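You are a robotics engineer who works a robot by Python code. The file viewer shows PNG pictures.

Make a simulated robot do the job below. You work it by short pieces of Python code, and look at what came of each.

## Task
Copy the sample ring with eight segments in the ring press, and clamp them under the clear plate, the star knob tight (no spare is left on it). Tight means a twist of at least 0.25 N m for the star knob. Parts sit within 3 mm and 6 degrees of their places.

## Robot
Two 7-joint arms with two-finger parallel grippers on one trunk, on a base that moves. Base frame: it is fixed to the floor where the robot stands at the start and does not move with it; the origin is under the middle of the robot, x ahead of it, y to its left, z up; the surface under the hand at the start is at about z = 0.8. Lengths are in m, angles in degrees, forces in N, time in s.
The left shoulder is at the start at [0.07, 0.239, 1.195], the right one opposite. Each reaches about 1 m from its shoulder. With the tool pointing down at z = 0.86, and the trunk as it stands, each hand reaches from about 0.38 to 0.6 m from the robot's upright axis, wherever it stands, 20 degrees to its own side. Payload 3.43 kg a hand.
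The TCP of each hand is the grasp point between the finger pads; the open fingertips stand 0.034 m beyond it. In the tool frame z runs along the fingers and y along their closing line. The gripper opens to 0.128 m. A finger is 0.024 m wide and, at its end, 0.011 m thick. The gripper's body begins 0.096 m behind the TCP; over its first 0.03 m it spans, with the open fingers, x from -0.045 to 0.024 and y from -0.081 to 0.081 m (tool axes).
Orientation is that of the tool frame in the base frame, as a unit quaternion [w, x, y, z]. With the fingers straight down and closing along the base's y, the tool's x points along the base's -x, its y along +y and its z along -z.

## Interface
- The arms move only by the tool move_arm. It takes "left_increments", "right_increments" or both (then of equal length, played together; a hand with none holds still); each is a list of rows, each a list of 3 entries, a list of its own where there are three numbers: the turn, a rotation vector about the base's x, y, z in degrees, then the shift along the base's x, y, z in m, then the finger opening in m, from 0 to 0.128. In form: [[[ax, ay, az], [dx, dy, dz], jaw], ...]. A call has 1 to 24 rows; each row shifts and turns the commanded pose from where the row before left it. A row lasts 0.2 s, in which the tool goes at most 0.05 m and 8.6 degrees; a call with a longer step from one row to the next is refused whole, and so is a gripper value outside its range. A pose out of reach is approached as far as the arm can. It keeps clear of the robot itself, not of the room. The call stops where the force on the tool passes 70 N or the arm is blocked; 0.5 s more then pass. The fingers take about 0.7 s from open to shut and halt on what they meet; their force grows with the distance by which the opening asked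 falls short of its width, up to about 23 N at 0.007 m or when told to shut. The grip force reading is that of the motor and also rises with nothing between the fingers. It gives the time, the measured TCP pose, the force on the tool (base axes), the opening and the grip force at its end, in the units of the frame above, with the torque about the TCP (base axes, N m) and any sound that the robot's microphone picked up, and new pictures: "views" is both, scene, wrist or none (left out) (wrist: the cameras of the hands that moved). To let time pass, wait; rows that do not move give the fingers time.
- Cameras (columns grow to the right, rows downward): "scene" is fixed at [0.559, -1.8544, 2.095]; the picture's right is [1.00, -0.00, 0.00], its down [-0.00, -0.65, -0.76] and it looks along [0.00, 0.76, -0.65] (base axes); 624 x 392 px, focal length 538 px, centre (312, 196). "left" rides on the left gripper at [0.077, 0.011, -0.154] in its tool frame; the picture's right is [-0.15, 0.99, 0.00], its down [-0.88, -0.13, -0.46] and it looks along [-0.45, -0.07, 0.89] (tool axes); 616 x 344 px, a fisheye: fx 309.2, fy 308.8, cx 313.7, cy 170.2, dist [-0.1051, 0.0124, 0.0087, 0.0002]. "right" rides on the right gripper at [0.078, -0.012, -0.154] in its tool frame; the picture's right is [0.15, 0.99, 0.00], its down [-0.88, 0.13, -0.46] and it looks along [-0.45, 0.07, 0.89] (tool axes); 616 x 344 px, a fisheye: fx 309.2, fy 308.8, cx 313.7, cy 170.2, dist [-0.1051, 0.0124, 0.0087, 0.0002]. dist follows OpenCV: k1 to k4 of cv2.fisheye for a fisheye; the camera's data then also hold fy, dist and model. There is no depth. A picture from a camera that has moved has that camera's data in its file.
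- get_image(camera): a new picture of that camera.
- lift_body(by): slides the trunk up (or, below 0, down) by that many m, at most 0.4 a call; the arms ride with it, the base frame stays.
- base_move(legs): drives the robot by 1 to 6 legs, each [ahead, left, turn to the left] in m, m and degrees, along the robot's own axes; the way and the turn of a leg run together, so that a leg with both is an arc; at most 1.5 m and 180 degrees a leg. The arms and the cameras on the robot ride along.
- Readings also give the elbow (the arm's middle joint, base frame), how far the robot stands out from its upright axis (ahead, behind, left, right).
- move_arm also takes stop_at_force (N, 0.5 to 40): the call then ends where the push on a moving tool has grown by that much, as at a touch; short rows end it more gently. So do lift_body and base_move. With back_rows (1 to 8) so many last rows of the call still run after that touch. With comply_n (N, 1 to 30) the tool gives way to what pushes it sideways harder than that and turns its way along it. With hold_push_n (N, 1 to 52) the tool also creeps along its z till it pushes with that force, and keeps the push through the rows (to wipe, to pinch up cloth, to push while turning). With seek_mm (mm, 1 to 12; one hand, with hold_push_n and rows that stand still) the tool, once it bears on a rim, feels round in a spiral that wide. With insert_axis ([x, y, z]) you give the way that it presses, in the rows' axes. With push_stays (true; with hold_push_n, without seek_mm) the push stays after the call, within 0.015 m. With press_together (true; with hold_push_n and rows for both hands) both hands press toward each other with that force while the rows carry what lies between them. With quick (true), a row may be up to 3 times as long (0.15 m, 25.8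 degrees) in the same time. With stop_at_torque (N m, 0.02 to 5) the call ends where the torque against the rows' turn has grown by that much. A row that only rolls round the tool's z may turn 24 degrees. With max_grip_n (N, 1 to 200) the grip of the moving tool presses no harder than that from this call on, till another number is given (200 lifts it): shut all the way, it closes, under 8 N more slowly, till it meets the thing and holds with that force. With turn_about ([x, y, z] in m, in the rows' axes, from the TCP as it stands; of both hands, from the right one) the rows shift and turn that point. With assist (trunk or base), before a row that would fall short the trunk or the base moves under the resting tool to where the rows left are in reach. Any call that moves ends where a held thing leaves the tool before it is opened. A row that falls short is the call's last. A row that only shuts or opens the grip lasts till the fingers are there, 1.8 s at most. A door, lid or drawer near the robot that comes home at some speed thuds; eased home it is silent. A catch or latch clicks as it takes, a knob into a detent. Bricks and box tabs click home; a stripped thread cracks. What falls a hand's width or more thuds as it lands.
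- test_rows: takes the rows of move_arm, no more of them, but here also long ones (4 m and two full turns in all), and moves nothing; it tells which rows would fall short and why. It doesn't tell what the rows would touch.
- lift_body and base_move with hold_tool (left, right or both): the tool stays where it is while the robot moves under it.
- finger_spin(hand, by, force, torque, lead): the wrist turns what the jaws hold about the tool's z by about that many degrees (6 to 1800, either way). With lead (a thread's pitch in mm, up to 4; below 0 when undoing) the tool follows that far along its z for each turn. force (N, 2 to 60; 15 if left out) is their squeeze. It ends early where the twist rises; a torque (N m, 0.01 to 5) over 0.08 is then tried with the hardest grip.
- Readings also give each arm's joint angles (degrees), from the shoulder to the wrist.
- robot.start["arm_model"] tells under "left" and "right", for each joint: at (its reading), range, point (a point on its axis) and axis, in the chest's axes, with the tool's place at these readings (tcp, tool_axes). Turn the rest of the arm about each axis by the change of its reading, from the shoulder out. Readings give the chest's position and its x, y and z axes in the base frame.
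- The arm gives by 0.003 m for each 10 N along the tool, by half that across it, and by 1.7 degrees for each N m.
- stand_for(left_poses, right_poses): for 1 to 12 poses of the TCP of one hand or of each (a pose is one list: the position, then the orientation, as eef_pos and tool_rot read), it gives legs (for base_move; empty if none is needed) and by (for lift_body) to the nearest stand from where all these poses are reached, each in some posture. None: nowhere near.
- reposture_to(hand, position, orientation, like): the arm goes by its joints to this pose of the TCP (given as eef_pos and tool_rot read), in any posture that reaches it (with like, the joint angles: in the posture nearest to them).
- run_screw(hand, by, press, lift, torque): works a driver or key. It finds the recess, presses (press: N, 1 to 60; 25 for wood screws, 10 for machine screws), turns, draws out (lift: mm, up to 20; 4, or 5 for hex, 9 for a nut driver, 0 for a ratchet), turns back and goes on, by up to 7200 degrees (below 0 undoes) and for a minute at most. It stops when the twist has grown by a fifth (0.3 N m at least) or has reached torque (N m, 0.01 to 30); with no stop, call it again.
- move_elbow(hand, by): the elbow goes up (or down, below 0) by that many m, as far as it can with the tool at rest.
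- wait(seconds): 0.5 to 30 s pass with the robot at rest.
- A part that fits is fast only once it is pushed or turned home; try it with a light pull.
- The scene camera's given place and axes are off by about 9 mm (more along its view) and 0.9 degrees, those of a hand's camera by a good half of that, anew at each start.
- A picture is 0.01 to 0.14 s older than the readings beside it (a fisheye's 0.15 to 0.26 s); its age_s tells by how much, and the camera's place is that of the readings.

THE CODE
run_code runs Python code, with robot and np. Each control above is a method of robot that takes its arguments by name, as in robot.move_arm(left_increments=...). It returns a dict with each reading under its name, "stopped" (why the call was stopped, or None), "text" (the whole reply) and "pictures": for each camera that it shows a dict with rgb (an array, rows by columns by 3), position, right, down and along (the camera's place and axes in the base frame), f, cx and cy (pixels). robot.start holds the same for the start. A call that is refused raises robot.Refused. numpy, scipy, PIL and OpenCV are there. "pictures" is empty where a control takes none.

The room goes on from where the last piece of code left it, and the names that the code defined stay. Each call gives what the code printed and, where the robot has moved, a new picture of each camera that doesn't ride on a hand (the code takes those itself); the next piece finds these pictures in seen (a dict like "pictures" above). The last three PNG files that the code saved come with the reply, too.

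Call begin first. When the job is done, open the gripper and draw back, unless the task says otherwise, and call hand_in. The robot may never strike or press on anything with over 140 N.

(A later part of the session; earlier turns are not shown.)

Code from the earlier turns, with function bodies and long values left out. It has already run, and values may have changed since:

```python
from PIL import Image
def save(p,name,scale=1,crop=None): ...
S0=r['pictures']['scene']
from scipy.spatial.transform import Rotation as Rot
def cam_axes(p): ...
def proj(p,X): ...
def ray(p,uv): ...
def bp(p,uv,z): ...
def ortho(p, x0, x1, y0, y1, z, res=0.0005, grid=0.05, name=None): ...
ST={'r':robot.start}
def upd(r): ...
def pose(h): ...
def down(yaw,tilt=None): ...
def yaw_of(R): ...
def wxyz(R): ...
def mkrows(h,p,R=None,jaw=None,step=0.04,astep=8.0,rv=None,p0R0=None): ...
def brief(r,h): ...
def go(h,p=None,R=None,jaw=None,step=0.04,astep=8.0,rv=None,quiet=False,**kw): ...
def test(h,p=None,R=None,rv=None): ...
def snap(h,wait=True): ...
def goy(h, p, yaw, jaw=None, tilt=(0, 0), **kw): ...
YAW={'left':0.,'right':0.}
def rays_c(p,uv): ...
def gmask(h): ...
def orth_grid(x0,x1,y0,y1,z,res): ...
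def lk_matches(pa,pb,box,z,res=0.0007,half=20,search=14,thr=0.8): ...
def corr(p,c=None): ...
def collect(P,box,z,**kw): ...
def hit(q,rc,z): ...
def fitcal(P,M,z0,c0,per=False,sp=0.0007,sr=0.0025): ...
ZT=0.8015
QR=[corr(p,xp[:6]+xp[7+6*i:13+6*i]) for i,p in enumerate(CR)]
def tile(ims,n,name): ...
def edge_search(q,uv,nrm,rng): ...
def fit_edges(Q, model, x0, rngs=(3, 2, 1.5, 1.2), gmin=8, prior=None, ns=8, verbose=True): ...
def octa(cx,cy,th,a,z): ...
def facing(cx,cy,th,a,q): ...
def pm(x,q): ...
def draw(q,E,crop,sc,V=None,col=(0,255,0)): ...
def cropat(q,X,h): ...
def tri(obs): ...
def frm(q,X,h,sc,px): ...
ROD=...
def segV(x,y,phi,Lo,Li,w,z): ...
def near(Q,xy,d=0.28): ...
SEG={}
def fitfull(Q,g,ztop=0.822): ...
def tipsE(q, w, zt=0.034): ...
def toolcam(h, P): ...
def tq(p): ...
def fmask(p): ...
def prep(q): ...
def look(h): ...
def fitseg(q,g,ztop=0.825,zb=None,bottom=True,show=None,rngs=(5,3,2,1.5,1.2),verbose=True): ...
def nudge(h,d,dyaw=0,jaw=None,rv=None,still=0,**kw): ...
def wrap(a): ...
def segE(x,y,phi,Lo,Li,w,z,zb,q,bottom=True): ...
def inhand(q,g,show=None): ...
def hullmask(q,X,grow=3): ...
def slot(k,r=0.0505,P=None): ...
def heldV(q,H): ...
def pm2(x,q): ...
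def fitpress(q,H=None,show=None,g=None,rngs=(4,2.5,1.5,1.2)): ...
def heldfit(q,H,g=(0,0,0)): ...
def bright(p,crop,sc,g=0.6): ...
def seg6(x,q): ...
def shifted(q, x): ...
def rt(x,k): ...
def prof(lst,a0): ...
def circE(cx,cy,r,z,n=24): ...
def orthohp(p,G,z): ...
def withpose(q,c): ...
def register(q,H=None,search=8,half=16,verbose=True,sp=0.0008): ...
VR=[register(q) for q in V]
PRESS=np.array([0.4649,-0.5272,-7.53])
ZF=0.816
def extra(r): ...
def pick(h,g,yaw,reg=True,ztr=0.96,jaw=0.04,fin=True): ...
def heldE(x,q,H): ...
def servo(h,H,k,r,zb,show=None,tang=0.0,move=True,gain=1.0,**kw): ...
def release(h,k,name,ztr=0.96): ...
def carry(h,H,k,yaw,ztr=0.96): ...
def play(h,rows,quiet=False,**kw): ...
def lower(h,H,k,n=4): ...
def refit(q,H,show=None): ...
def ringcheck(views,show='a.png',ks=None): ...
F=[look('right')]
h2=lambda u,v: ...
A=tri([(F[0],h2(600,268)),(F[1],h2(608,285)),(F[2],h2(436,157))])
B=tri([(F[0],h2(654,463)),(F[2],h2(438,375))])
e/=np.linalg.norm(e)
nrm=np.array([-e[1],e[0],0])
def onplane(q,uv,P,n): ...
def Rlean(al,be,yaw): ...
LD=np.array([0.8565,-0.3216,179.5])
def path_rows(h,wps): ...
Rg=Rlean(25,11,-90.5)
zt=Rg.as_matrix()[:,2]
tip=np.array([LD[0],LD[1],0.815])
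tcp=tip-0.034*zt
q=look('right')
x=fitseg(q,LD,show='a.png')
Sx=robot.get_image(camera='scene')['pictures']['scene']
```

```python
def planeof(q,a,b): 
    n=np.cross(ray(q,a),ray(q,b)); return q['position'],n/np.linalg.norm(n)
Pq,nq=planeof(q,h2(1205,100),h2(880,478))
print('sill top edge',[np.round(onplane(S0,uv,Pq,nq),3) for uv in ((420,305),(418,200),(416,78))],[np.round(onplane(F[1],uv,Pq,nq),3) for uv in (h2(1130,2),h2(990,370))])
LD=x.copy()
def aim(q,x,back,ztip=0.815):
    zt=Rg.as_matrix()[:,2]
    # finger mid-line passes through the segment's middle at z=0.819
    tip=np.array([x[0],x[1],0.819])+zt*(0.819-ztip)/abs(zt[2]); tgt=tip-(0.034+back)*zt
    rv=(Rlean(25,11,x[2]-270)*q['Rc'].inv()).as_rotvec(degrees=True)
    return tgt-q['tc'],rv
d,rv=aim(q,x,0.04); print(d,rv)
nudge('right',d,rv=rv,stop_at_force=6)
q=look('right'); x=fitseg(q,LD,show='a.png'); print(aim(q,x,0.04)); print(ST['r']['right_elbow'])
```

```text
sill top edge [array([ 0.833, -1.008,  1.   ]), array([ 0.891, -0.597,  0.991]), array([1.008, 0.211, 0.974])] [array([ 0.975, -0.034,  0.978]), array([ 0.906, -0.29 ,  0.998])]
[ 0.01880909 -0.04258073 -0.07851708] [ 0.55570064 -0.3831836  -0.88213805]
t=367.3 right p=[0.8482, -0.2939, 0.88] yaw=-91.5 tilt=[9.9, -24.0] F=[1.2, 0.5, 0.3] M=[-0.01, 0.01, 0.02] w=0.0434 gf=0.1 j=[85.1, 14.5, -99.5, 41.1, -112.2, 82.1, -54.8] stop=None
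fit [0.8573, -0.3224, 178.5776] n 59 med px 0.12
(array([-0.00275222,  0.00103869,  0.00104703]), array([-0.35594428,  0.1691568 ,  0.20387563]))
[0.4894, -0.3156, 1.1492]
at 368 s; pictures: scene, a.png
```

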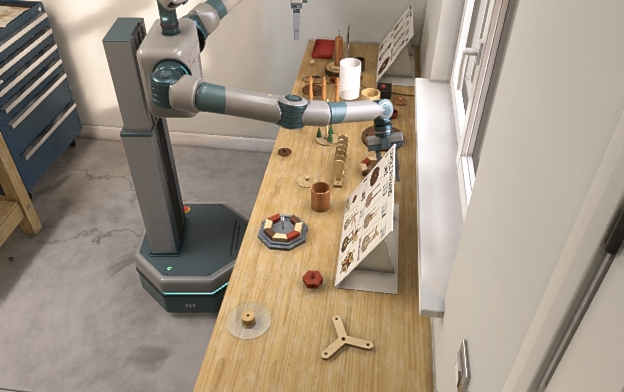

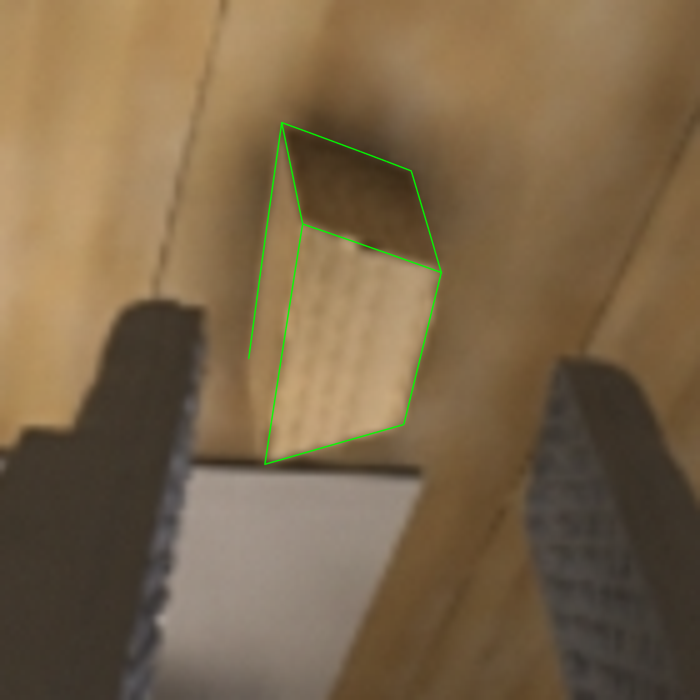

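```python
d,rv=aim(q,x,0.0); print(d)
r=nudge('right',d,rv=rv,step=0.004,stop_at_force=5)
q=look('right'); x=fitseg(q,LD); print(aim(q,x,0.0))
assert not r['stopped']
nudge('right',[0,0,0],jaw=0.03,quiet=True)
nudge('right',[0,0,0.0],jaw=0.0)
qa=look('right'); print(ST['r']['right_ft_force'])
nudge('right',-0.03*Rg.as_matrix()[:,2],step=0.01)
qb=look('right')
tile([bright(p,(250,50,390,200),4,0.8) for p in (q,qa,qb)],3,'a.png')
```

```text
[ 0.00416505 -0.01586604 -0.03453923]
t=370.9 right p=[0.8522, -0.311, 0.8463] yaw=-91.3 tilt=[9.9, -24.4] F=[0.5, 0.7, 0.0] M=[-0.01, 0.01, 0.01] w=0.0434 gf=0.0 j=[82.2, 13.0, -100.0, 35.0, -112.7, 78.3, -57.8] stop=None
fit [0.8574, -0.3239, 179.6155] n 50 med px 0.21
(array([ 0.00098326, -0.00107818, -0.00264144]), array([-0.05654909,  0.36668858,  1.08649809]))
t=372.5 right p=[0.8521, -0.3107, 0.8471] yaw=-91.5 tilt=[9.6, -24.4] F=[-0.5, -0.8, 0.4] M=[0.01, 0.04, 0.03] w=0.0206 gf=22.6 j=[82.2, 12.8, -100.0, 34.5, -112.6, 78.5, -58.1] stop=None
[0.7, 1.5, -0.4]
t=374.3 right p=[0.847, -0.2994, 0.8731] yaw=-91.5 tilt=[9.6, -24.5] F=[0.2, 0.3, -0.7] M=[0.02, 0.01, -0.02] w=0.0206 gf=23.0 j=[84.5, 14.2, -99.9, 40.1, -112.4, 81.7, -55.3] stop=None
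at 375 s; pictures: scene, a.png
```

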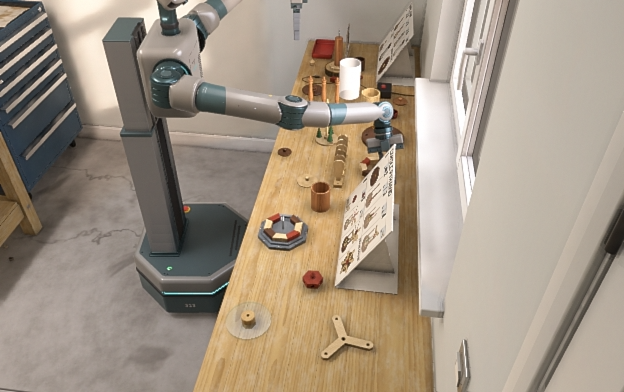

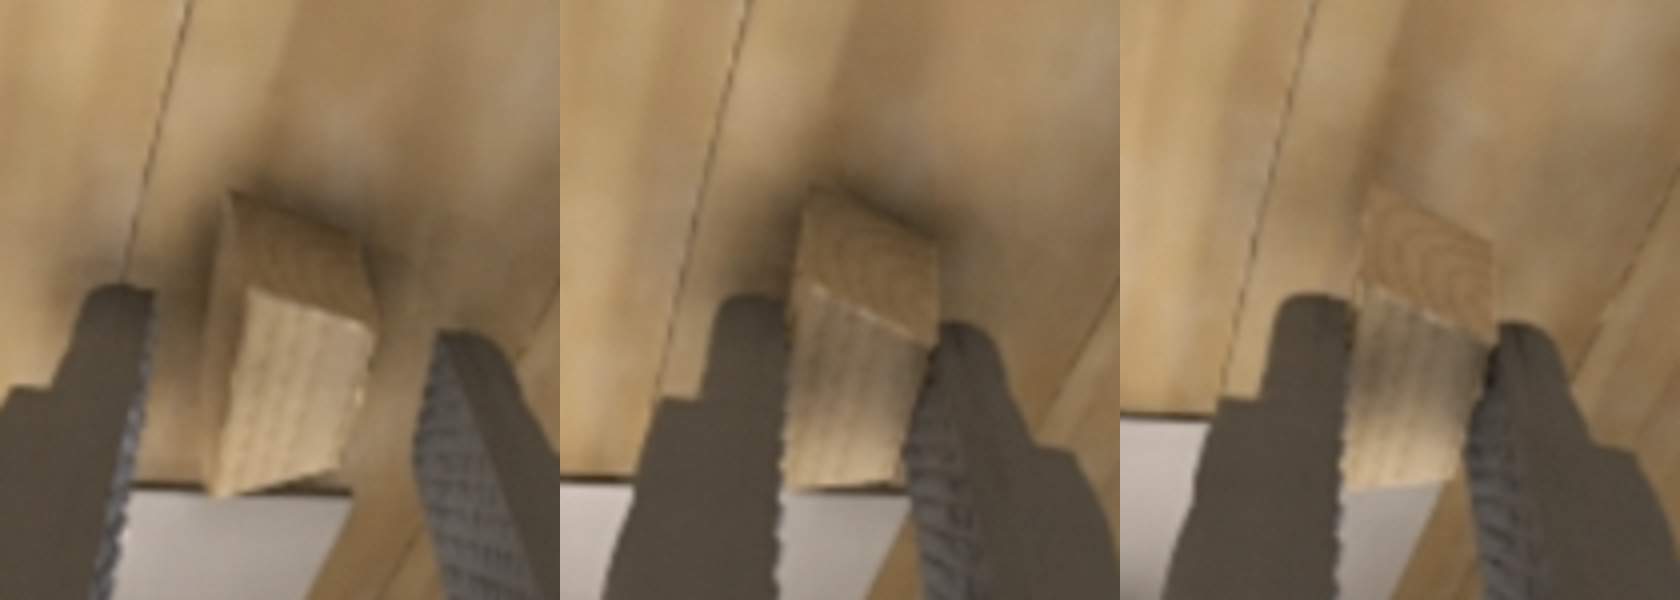

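```python
nudge('right',-0.10*Rg.as_matrix()[:,2],step=0.02,quiet=True)
go('right',[0.74,-0.22,1.04],Rg,step=0.03,quiet=True)
Rs=Rlean(25,0,-91.5)
go('right',[0.45,-0.31,1.0],Rs,step=0.03)
go('right',[0.45,-0.31,0.862],Rs,step=0.025)
qa=look('right')
r=nudge('right',[0,0,-0.022],step=0.001,stop_at_force=3)
qb=look('right')
tile([bright(p,(250,50,390,200),4,0.8) for p in (qa,qb)],2,'a.png')
```

```text
t=381.6 right p=[0.4529, -0.3099, 0.9974] yaw=-91.3 tilt=[0.4, -24.3] F=[-0.2, -0.9, 0.2] M=[-0.01, -0.01, -0.01] w=0.0206 gf=22.5 j=[109.0, 46.9, -110.9, 132.3, -88.7, 101.2, -5.8] stop=None
t=383.4 right p=[0.4465, -0.3099, 0.866] yaw=-91.4 tilt=[-0.2, -24.4] F=[-0.2, 0.9, -0.3] M=[0.01, 0.01, 0.02] w=0.0206 gf=23.1 j=[93.5, 44.7, -117.4, 129.8, -105.9, 94.4, -1.1] stop=None
t=388.8 right p=[0.448, -0.3074, 0.8457] yaw=-91.5 tilt=[-0.2, -24.2] F=[-0.3, 0.1, 0.2] M=[-0.01, 0.02, -0.01] w=0.0206 gf=23.4 j=[91.3, 44.0, -118.0, 128.3, -108.0, 93.5, -0.9] stop=stopped in row 22 (right hand): the force on the tool changed by as much as was asked; the commanded pose now lies on the row's line, as far along as the tool got
at 389 s; pictures: scene, a.png
```

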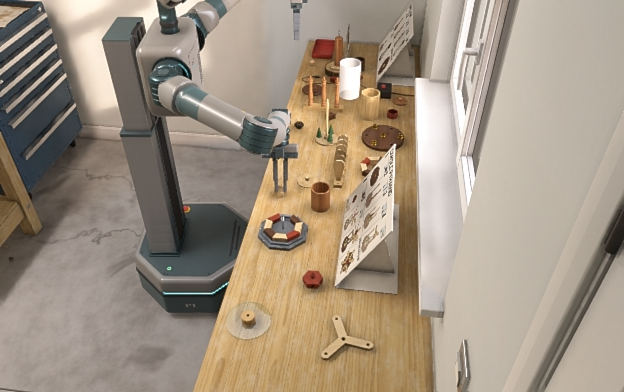

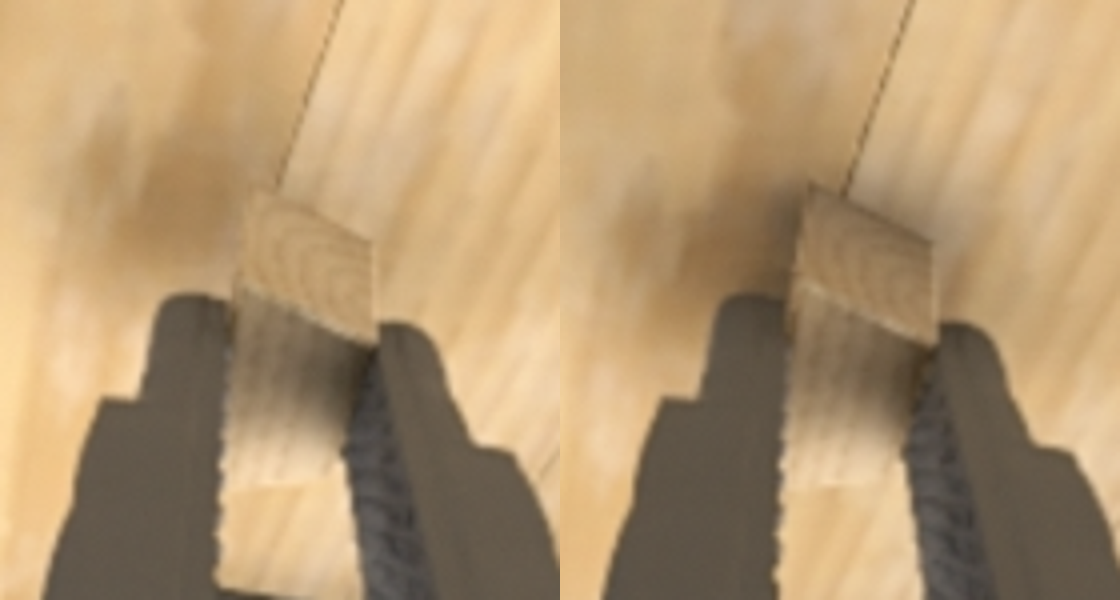

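```python
print(ST['r']['right_elbow'])
nudge('right',[0,0,0],jaw=0.04,quiet=True)
qa=look('right'); x=fitseg(qa,[0.448,-0.32,178.5])
nudge('right',-0.06*Rs.as_matrix()[:,2],quiet=True)
go('right',[x[0],x[1],0.95],down(-91.5)); YAW['right']=-91.5
print(ST['r']['right_elbow'])
H=pick('right',x,x[2]-270,ztr=0.95)
carry('right',H,2,-187.5)
```

```text
[0.3987, -0.5149, 1.1932]
fit [0.4498, -0.3186, 181.6049] n 41 med px 0.2
t=393.1 right p=[0.4515, -0.3205, 0.9495] yaw=-91.5 tilt=[-0.1, 0.4] F=[0.1, -0.7, 0.6] M=[-0.02, -0.03, 0.01] w=0.0394 gf=0.2 j=[99.9, 64.6, -104.0, 130.9, -90.0, 83.1, -22.8] stop=None
[0.2798, -0.6134, 1.2275]
pick d [  0.2  -1.8 -17.7] -3.1 [  0.4474  -0.3205 178.9282]
pick d [ -1.3  -0.6 -21.4] 0.7 [  0.448   -0.3205 179.6608]
before grip [-1.4  3.3 46.5]
t=399.6 right p=[0.4462, -0.3197, 0.8472] yaw=-90.6 tilt=[0.2, 0.1] F=[0.2, 0.1, 1.4] M=[-0.01, 0.03, 0.04] w=0.0208 gf=22.9 j=[90.6, 62.8, -111.4, 129.1, -103.8, 73.4, -21.0] stop=None
held: o mm [-1.4  0.  46.1] dx mm 1.4 | dx 1.58 pitch 2.5
t=402.5 right p=[0.4472, -0.3209, 0.9478] yaw=-90.6 tilt=[-0.1, -0.4] F=[0.1, -1.3, -1.0] M=[0.01, -0.04, -0.01] w=0.0208 gf=23.2 j=[100.1, 64.7, -104.1, 131.7, -90.2, 83.7, -22.9] stop=None
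servo at r,t (52.67, 1.83) zb 0.8646 rot err [ 0.11 -0.38 -0.3 ] F [0.1, 0.4, 0.1]
servo at r,t (55.43, 1.18) zb 0.8509 rot err [-0.41  0.04  0.19] F [0.2, 0.9, 0.5]
servo at r,t (54.52, 0.0) zb 0.8466 rot err [ 0.04 -0.03  0.2 ] F [0.3, -0.9, -1.1]
servo at r,t (55.15, -0.5) zb 0.8315 rot err [ 0.1  -0.17 -0.34] F [-0.5, -0.5, -0.3]
servo at r,t (50.27, -0.46) zb 0.8302 rot err [ 0.07 -0.03  0.05] F [-0.3, -0.4, 0.4]
servo at r,t (50.94, -0.21) zb 0.8281 rot err [ 0.07 -0.01  0.03] F [0.1, -0.2, -0.4]
at 415 s; pictures: scene, a.png, b.png, c.png
```

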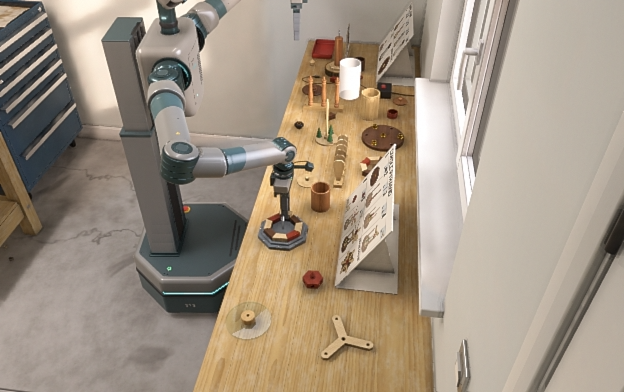

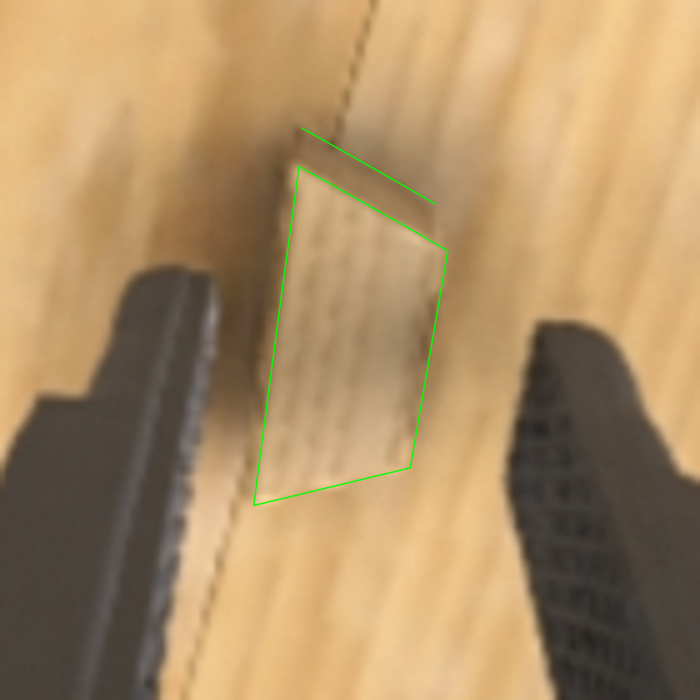

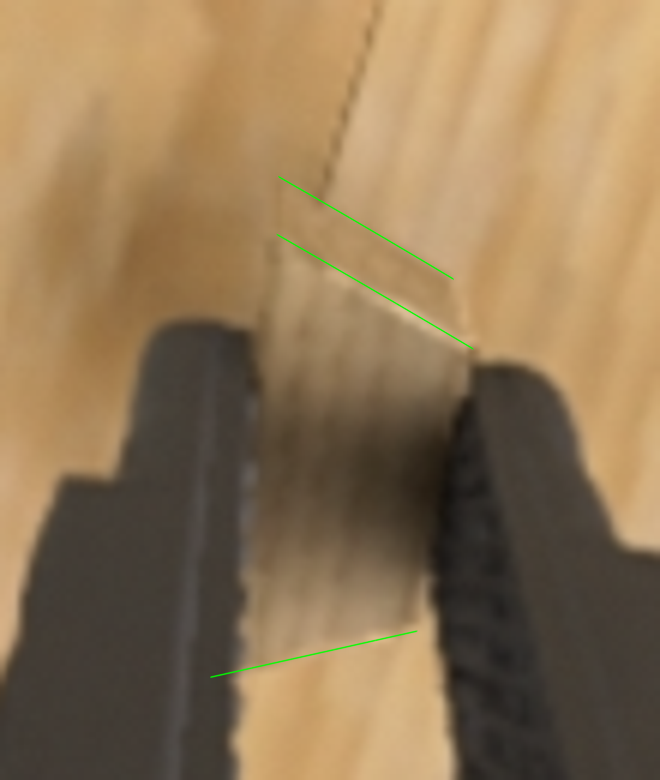

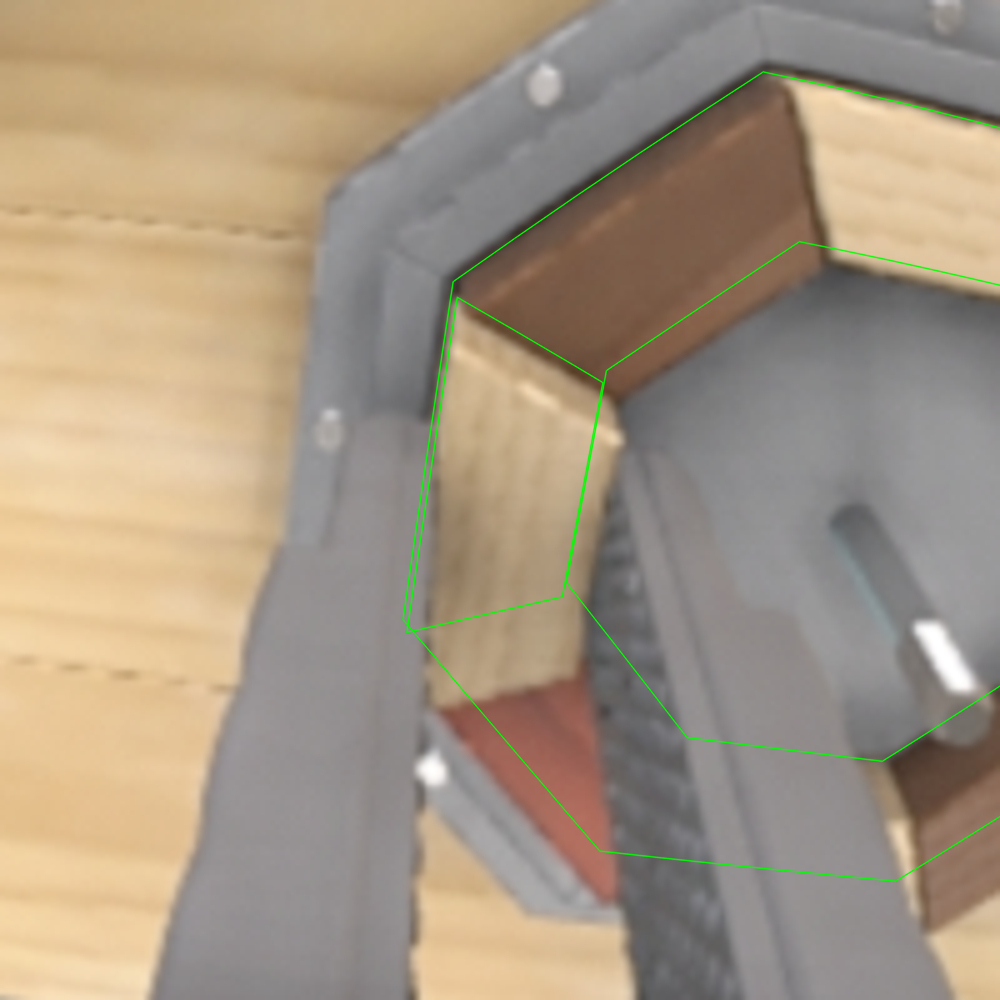

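```python
c,H2=lower('right',H,2)
assert c[2]<ZF+0.0012
release('right',2,'L',0.95)
VV=[]
for p,yw in (([0.435,-0.565,0.95],-232),([0.44,-0.50,0.95],-140),([0.49,-0.50,0.95],-60),([0.50,-0.53,0.95],-20)):
    goy('right',p,yw,jaw=0.128,quiet=True); VV.append(register(look('right'),verbose=False))
ringcheck(VV,'a.png')
```

```text
servo at r,t (50.89, -0.2) zb 0.8281 rot err [ 0.06 -0.02  0.04] F [-0.5, 0.8, 0.2]
servo at r,t (50.84, -0.52) zb 0.8219 rot err [ 0.05 -0.01  0.03] F [0.1, -0.7, 0.2]
t=419.9 right p=[0.4715, -0.4766, 0.8615] yaw=172.5 tilt=[0.1, -0.0] F=[-0.5, -0.1, -0.5] M=[-0.03, -0.01, 0.01] w=0.0208 gf=23.2 j=[90.7, 77.5, -107.5, 114.8, -97.4, 74.4, 45.8] stop=stopped in row 9 (right hand): the force on the tool changed by as much as was asked; the commanded pose now lies on the row's line, as far along as the tool got
servo at r,t (50.07, -0.11) zb 0.8156 rot err [ 0.09 -0.14  0.03] F [-0.2, -0.7, 0.1]
servo at r,t (50.13, 0.01) zb 0.8156 rot err [ 0.09 -0.01  0.03] F [-0.6, -0.7, 0.4]
held: o mm [-0.   0.  46.1] dx mm 0.24 | dx -0.29 pitch -1.5
0 L r,t (51.14, 0.24) dang 0.3 ztop 0.8396
1 D r,t (51.24, -1.42) dang 1.1 ztop 0.8393
2 L r,t (50.25, -0.1) dang 0.4 ztop 0.8391
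3 R r,t (51.35, -1.26) dang 0.9 ztop 0.8395
4 L r,t (50.94, 0.23) dang 0.3 ztop 0.8398
5 D r,t (50.25, -0.22) dang 0.9 ztop 0.8411
6 L r,t (50.46, -0.45) dang 0.7 ztop 0.8393
7 R r,t (51.09, -1.2) dang 0.3 ztop 0.8396
at 436 s; pictures: scene, c.png, b.png, a.png
```

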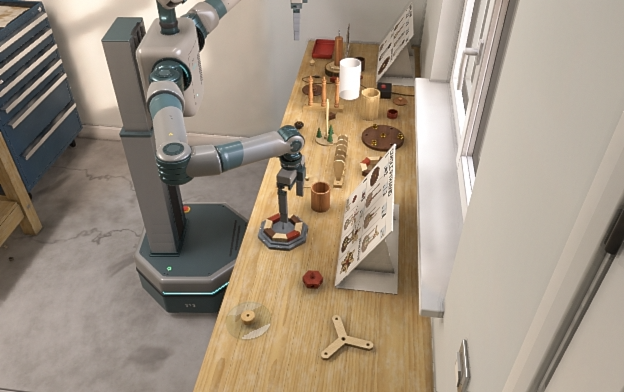

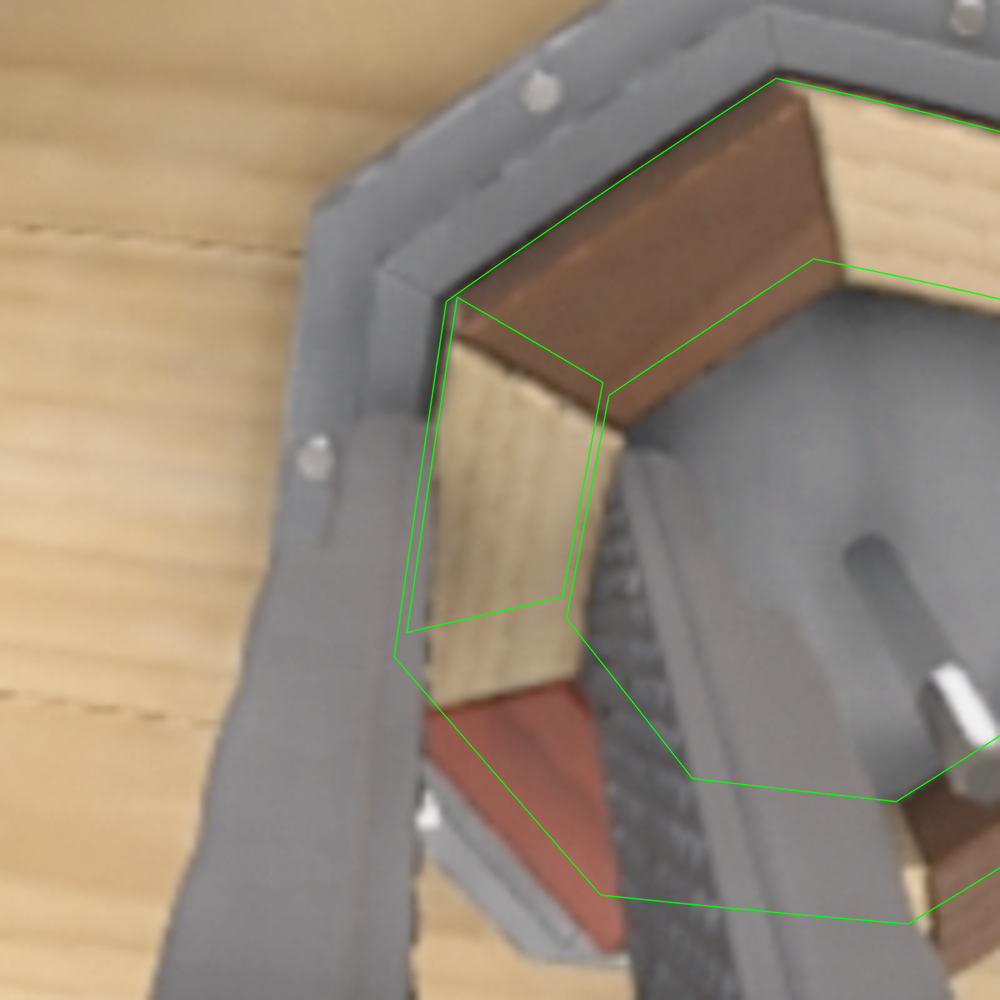

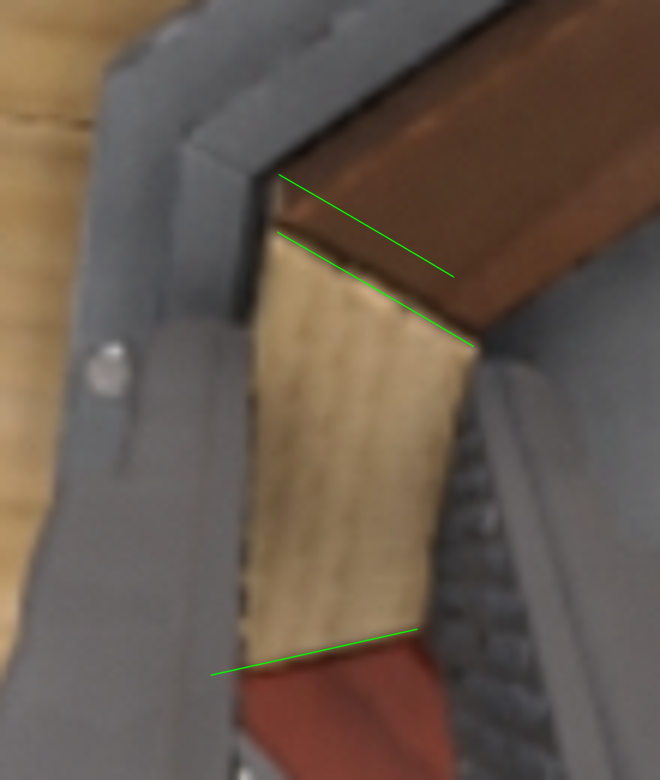

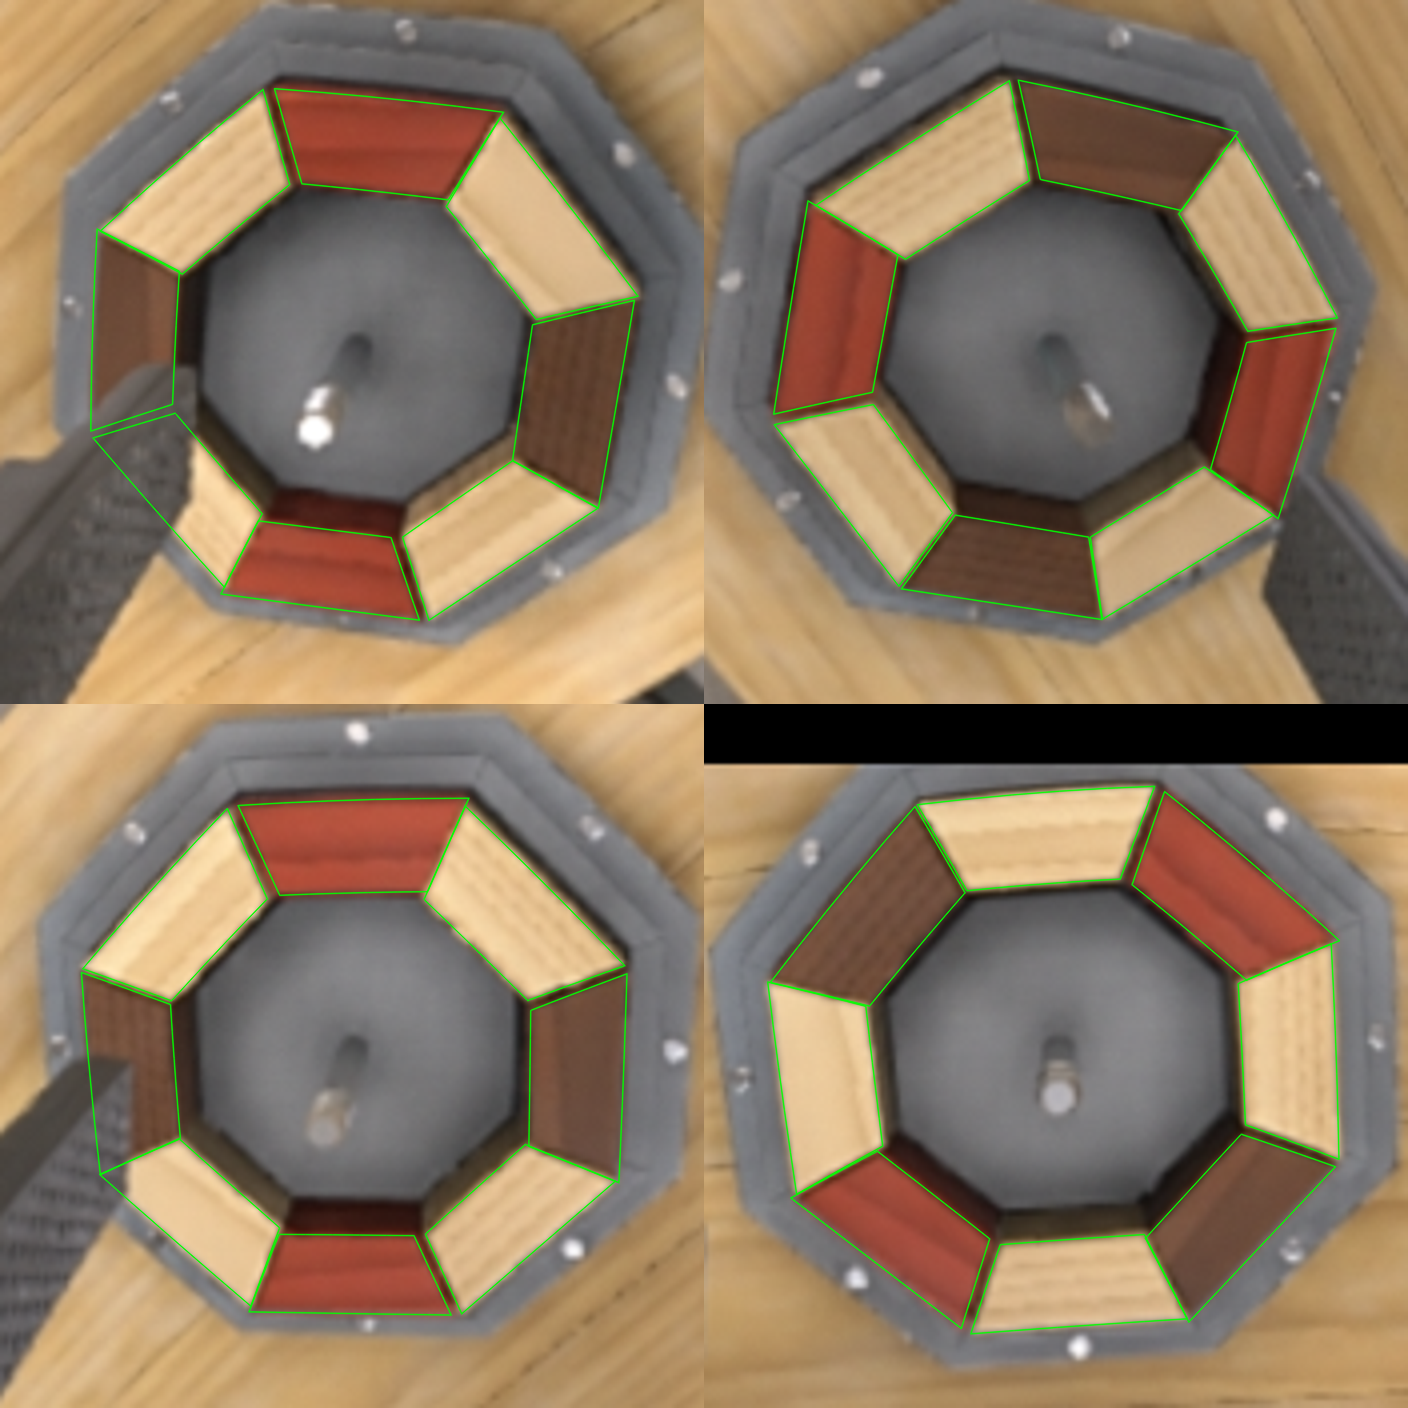

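```python
PV=[]
goy('right',[0.42,-0.70,0.95],-90,quiet=True)
for p,yw in (([0.39,-0.88,0.93],-90),([0.38,-0.89,0.93],-180),([0.38,-0.87,0.93],-270)):
    goy('right',p,yw); PV.append(look('right'))
tile([bright(q,cropat(q,[0.38,-0.895,0.82],80),4,1) for q in PV]+[bright(QR[12],cropat(QR[12],[0.38,-0.895,0.82],80),4,1)],2,'a.png')
```

```text
t=439.5 right p=[0.3866, -0.8796, 0.9263] yaw=-89.9 tilt=[0.5, 0.0] F=[0.4, -1.0, 0.3] M=[0.01, 0.02, 0.0] w=0.128 gf=0.1 j=[77.6, 87.4, -83.4, 53.9, -86.8, 84.6, -123.8] stop=None
t=443.7 right p=[0.3793, -0.8903, 0.9349] yaw=-180.0 tilt=[-0.1, -0.0] F=[-0.4, 0.5, 0.0] M=[-0.01, -0.04, 0.04] w=0.128 gf=0.1 j=[75.1, 87.2, -78.9, 51.4, -88.1, 86.5, -35.9] stop=None
t=447.1 right p=[0.381, -0.8713, 0.9305] yaw=89.8 tilt=[0.3, -0.0] F=[-0.8, 0.5, -0.1] M=[-0.02, 0.0, 0.01] w=0.128 gf=0.0 j=[70.5, 89.6, -76.1, 58.7, -87.2, 84.8, 59.1] stop=None
at 448 s; pictures: scene, a.png
```

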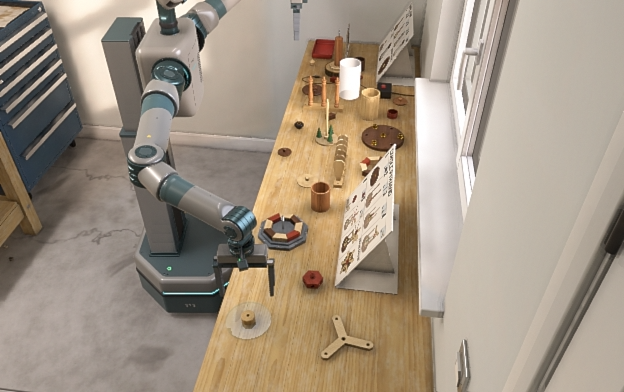

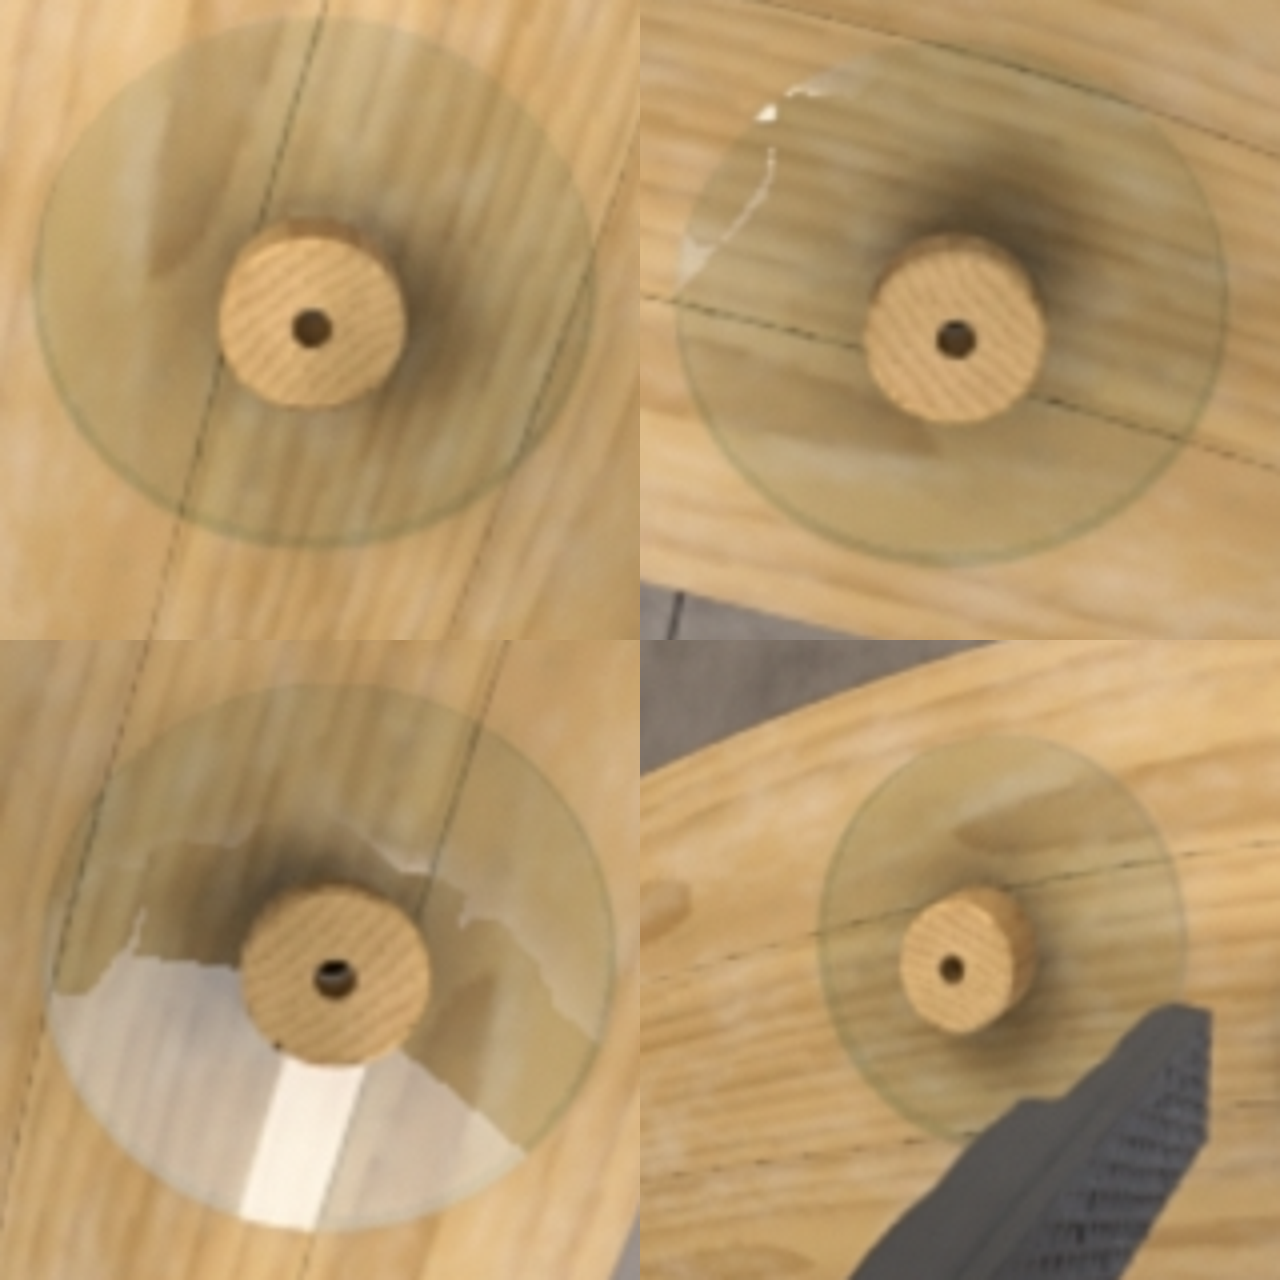

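```python
def circ_model(r,z,cx,cy,q,side=None,n=16):
    E=circE(cx,cy,r/np.cos(np.pi/n)**0.67,z,n); Vv=[]
    for a,b in E:
        m=(a+b)/2; nn=np.r_[m[:2]-[cx,cy],0]; nn/=np.linalg.norm(nn); v=q['position']-m; fc=nn@v/np.linalg.norm(v)
        Vv.append(True if side is None else (fc<0.0 or fc>0.2) if side=='top' else fc>0.1 if side=='near' else fc<0)
    return E,Vv
def hubm(x,q):
    E,Vv=circ_model(x[3],x[2],x[0],x[1],q,'top'); E2,V2=circ_model(x[4],x[2],x[0],x[1],q,None,8); return E+E2,Vv+V2
allp=PV+[prep(QR[12]),prep(QR[11]),prep(QR[4])]
X0=tri([(q,frm(q,[0.38,-0.895,0.82],80,4,px)) for q,px in zip(PV+[QR[12]],((312,328),(956-640,339),(335,979-640),(952-640,968-640)))])
HUB=fit_edges(allp,hubm,[*X0,0.02,0.0045],rngs=(3,2,1.2),ns=3)
xb=fit_edges(allp,lambda x,q:circ_model(HUB[3],x[0],HUB[0],HUB[1],q,'near'),[0.807],rngs=(3,2,1.2),ns=3)
xr=fit_edges(allp,lambda x,q:circ_model(x[1],x[0],HUB[0],HUB[1],q,'far',32),[0.806,0.068],rngs=(4,2,1.2),ns=3,gmin=4)
xrod=fit_edges([QR[1],QR[5],VV[0],VV[3],VR[0]],lambda x,q:circ_model(x[3],x[2],x[0],x[1],q,'far',8),[*ROD,0.0033],rngs=(2,1.2),ns=3)
tile([draw(q,hubm(HUB,q)[0]+circE(HUB[0],HUB[1],HUB[3],xb[0])+circE(HUB[0],HUB[1],xr[1],xr[0],48),cropat(q,[0.38,-0.895,0.82],80),4) for q in allp[:4]],2,'a.png')
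tile([bright(q,cropat(q,[*PRESS[:2],0.86],28),10,1) for q in (QR[12],QR[11],VV[0],F[0])],4,'b.png')
```

```text
tri [ 0.3783 -0.8934  0.8296] [[0.4, 0.0], [-0.2, 0.3], [-1.3, -0.1], [-0.4, -0.9]]
fit [0.3783, -0.8934, 0.8284, 0.0196, 0.0042] n 334 med px 0.38
fit [0.8087] n 60 med px 0.17
fit [0.8096, 0.0656] n 373 med px 0.2
fit [0.4646, -0.527, 0.8825, 0.0027] n 60 med px 0.11
at 448 s; pictures: a.png
```

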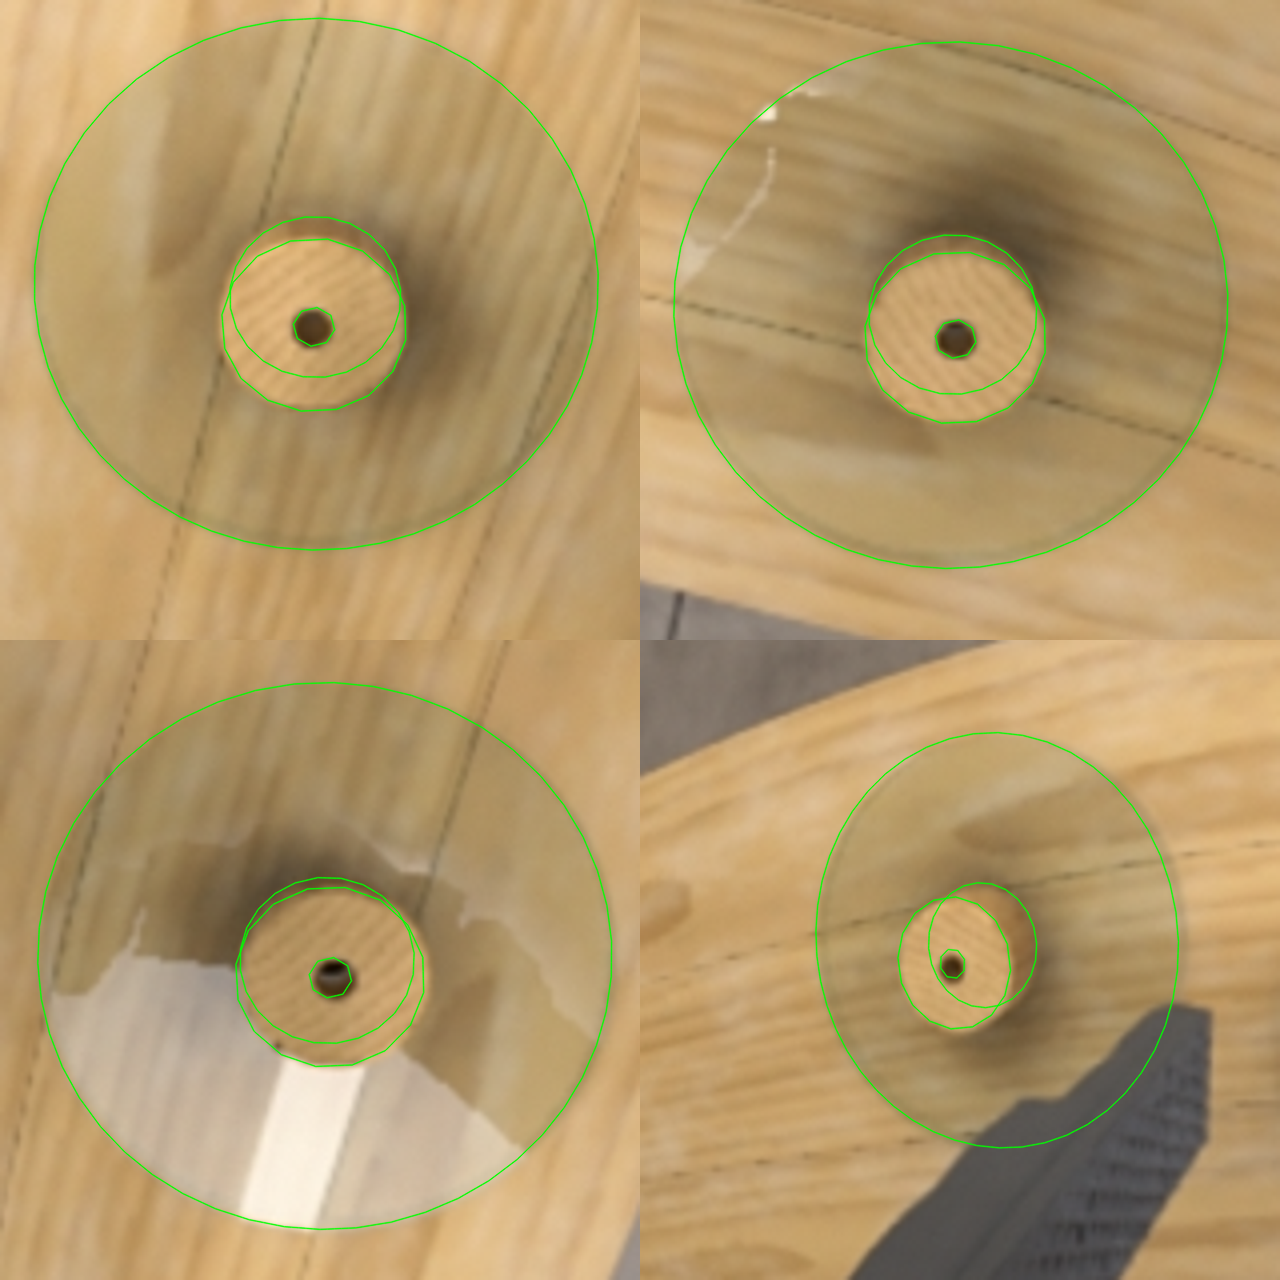

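```python
h='right'
def fithub(q,g,z=0.829,show=None):
    x=fit_edges([q],lambda x,q:hubm([x[0],x[1],z,HUB[3],HUB[4]],q),list(g[:2]),rngs=(5,3,1.5,1.2),ns=3,verbose=False)
    if show: Image.fromarray(draw(q,hubm([x[0],x[1],z,HUB[3],HUB[4]],q)[0],cropat(q,[x[0],x[1],z],70),5)).save(show)
    return x
goy(h,[HUB[0],HUB[1],0.92],-160,jaw=0.06,quiet=True)
goy(h,[HUB[0],HUB[1],0.885],-160,quiet=True)
x=HUB[:2]
for z in (0.868,0.855,0.847):
    q=look(h); x=fithub(q,x); d=np.r_[x-q['tc'][:2],z-q['tc'][2]]; tl=q['Rc'].as_matrix()[:,2]; rv=np.degrees(np.cross(tl,[0,0,-1.])); print(np.round(d*1000,1),np.round(rv,2))
    nudge(h,d,rv=rv,quiet=True,stop_at_force=6,step=0.005)
q=look(h); x=fithub(q,x); print(np.round(q['Rc'].inv().apply(np.r_[x,ZT]-q['tc'])*1000,1))
nudge(h,[0,0,0],jaw=0.047,quiet=True)
nudge(h,[0,0,0],jaw=0.0)
q1=look(h); x=fithub(q1,x,show='a.png'); OP=q1['Rc'].inv().apply(np.r_[x,0.829]-q1['tc']); print('hub top in tool',np.round(OP*1000,1))
nudge(h,[0,0,0.03],step=0.01)
q2=look(h)
tile([bright(p,(220,30,420,250),3,1) for p in (q1,q2)],2,'b.png')
```

```text
[ -0.5   0.6 -16.3] [ 0.16 -0.12  0.  ]
[  0.7  -1.4 -13.3] [-0.31  0.02  0.  ]
[ 1.7 -1.2 -7.9] [0.08 0.07 0.  ]
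[-1.  -1.1 43.7]
t=458.9 right p=[0.3809, -0.895, 0.8473] yaw=-160.3 tilt=[0.0, -0.1] F=[0.7, 0.4, 3.3] M=[-0.28, -0.19, 0.04] w=0.0396 gf=23.3 j=[58.0, 83.1, -74.8, 45.4, -80.8, 75.3, -59.0] stop=None
hub top in tool [-1.  -0.2 16.6]
t=460.6 right p=[0.3786, -0.8956, 0.8755] yaw=-160.3 tilt=[0.0, 0.0] F=[-0.1, 0.1, -0.8] M=[-0.01, -0.01, 0.02] w=0.0396 gf=22.7 j=[60.8, 84.7, -73.2, 47.2, -83.6, 79.1, -58.1] stop=None
at 461 s; pictures: scene, a.png, b.png
```

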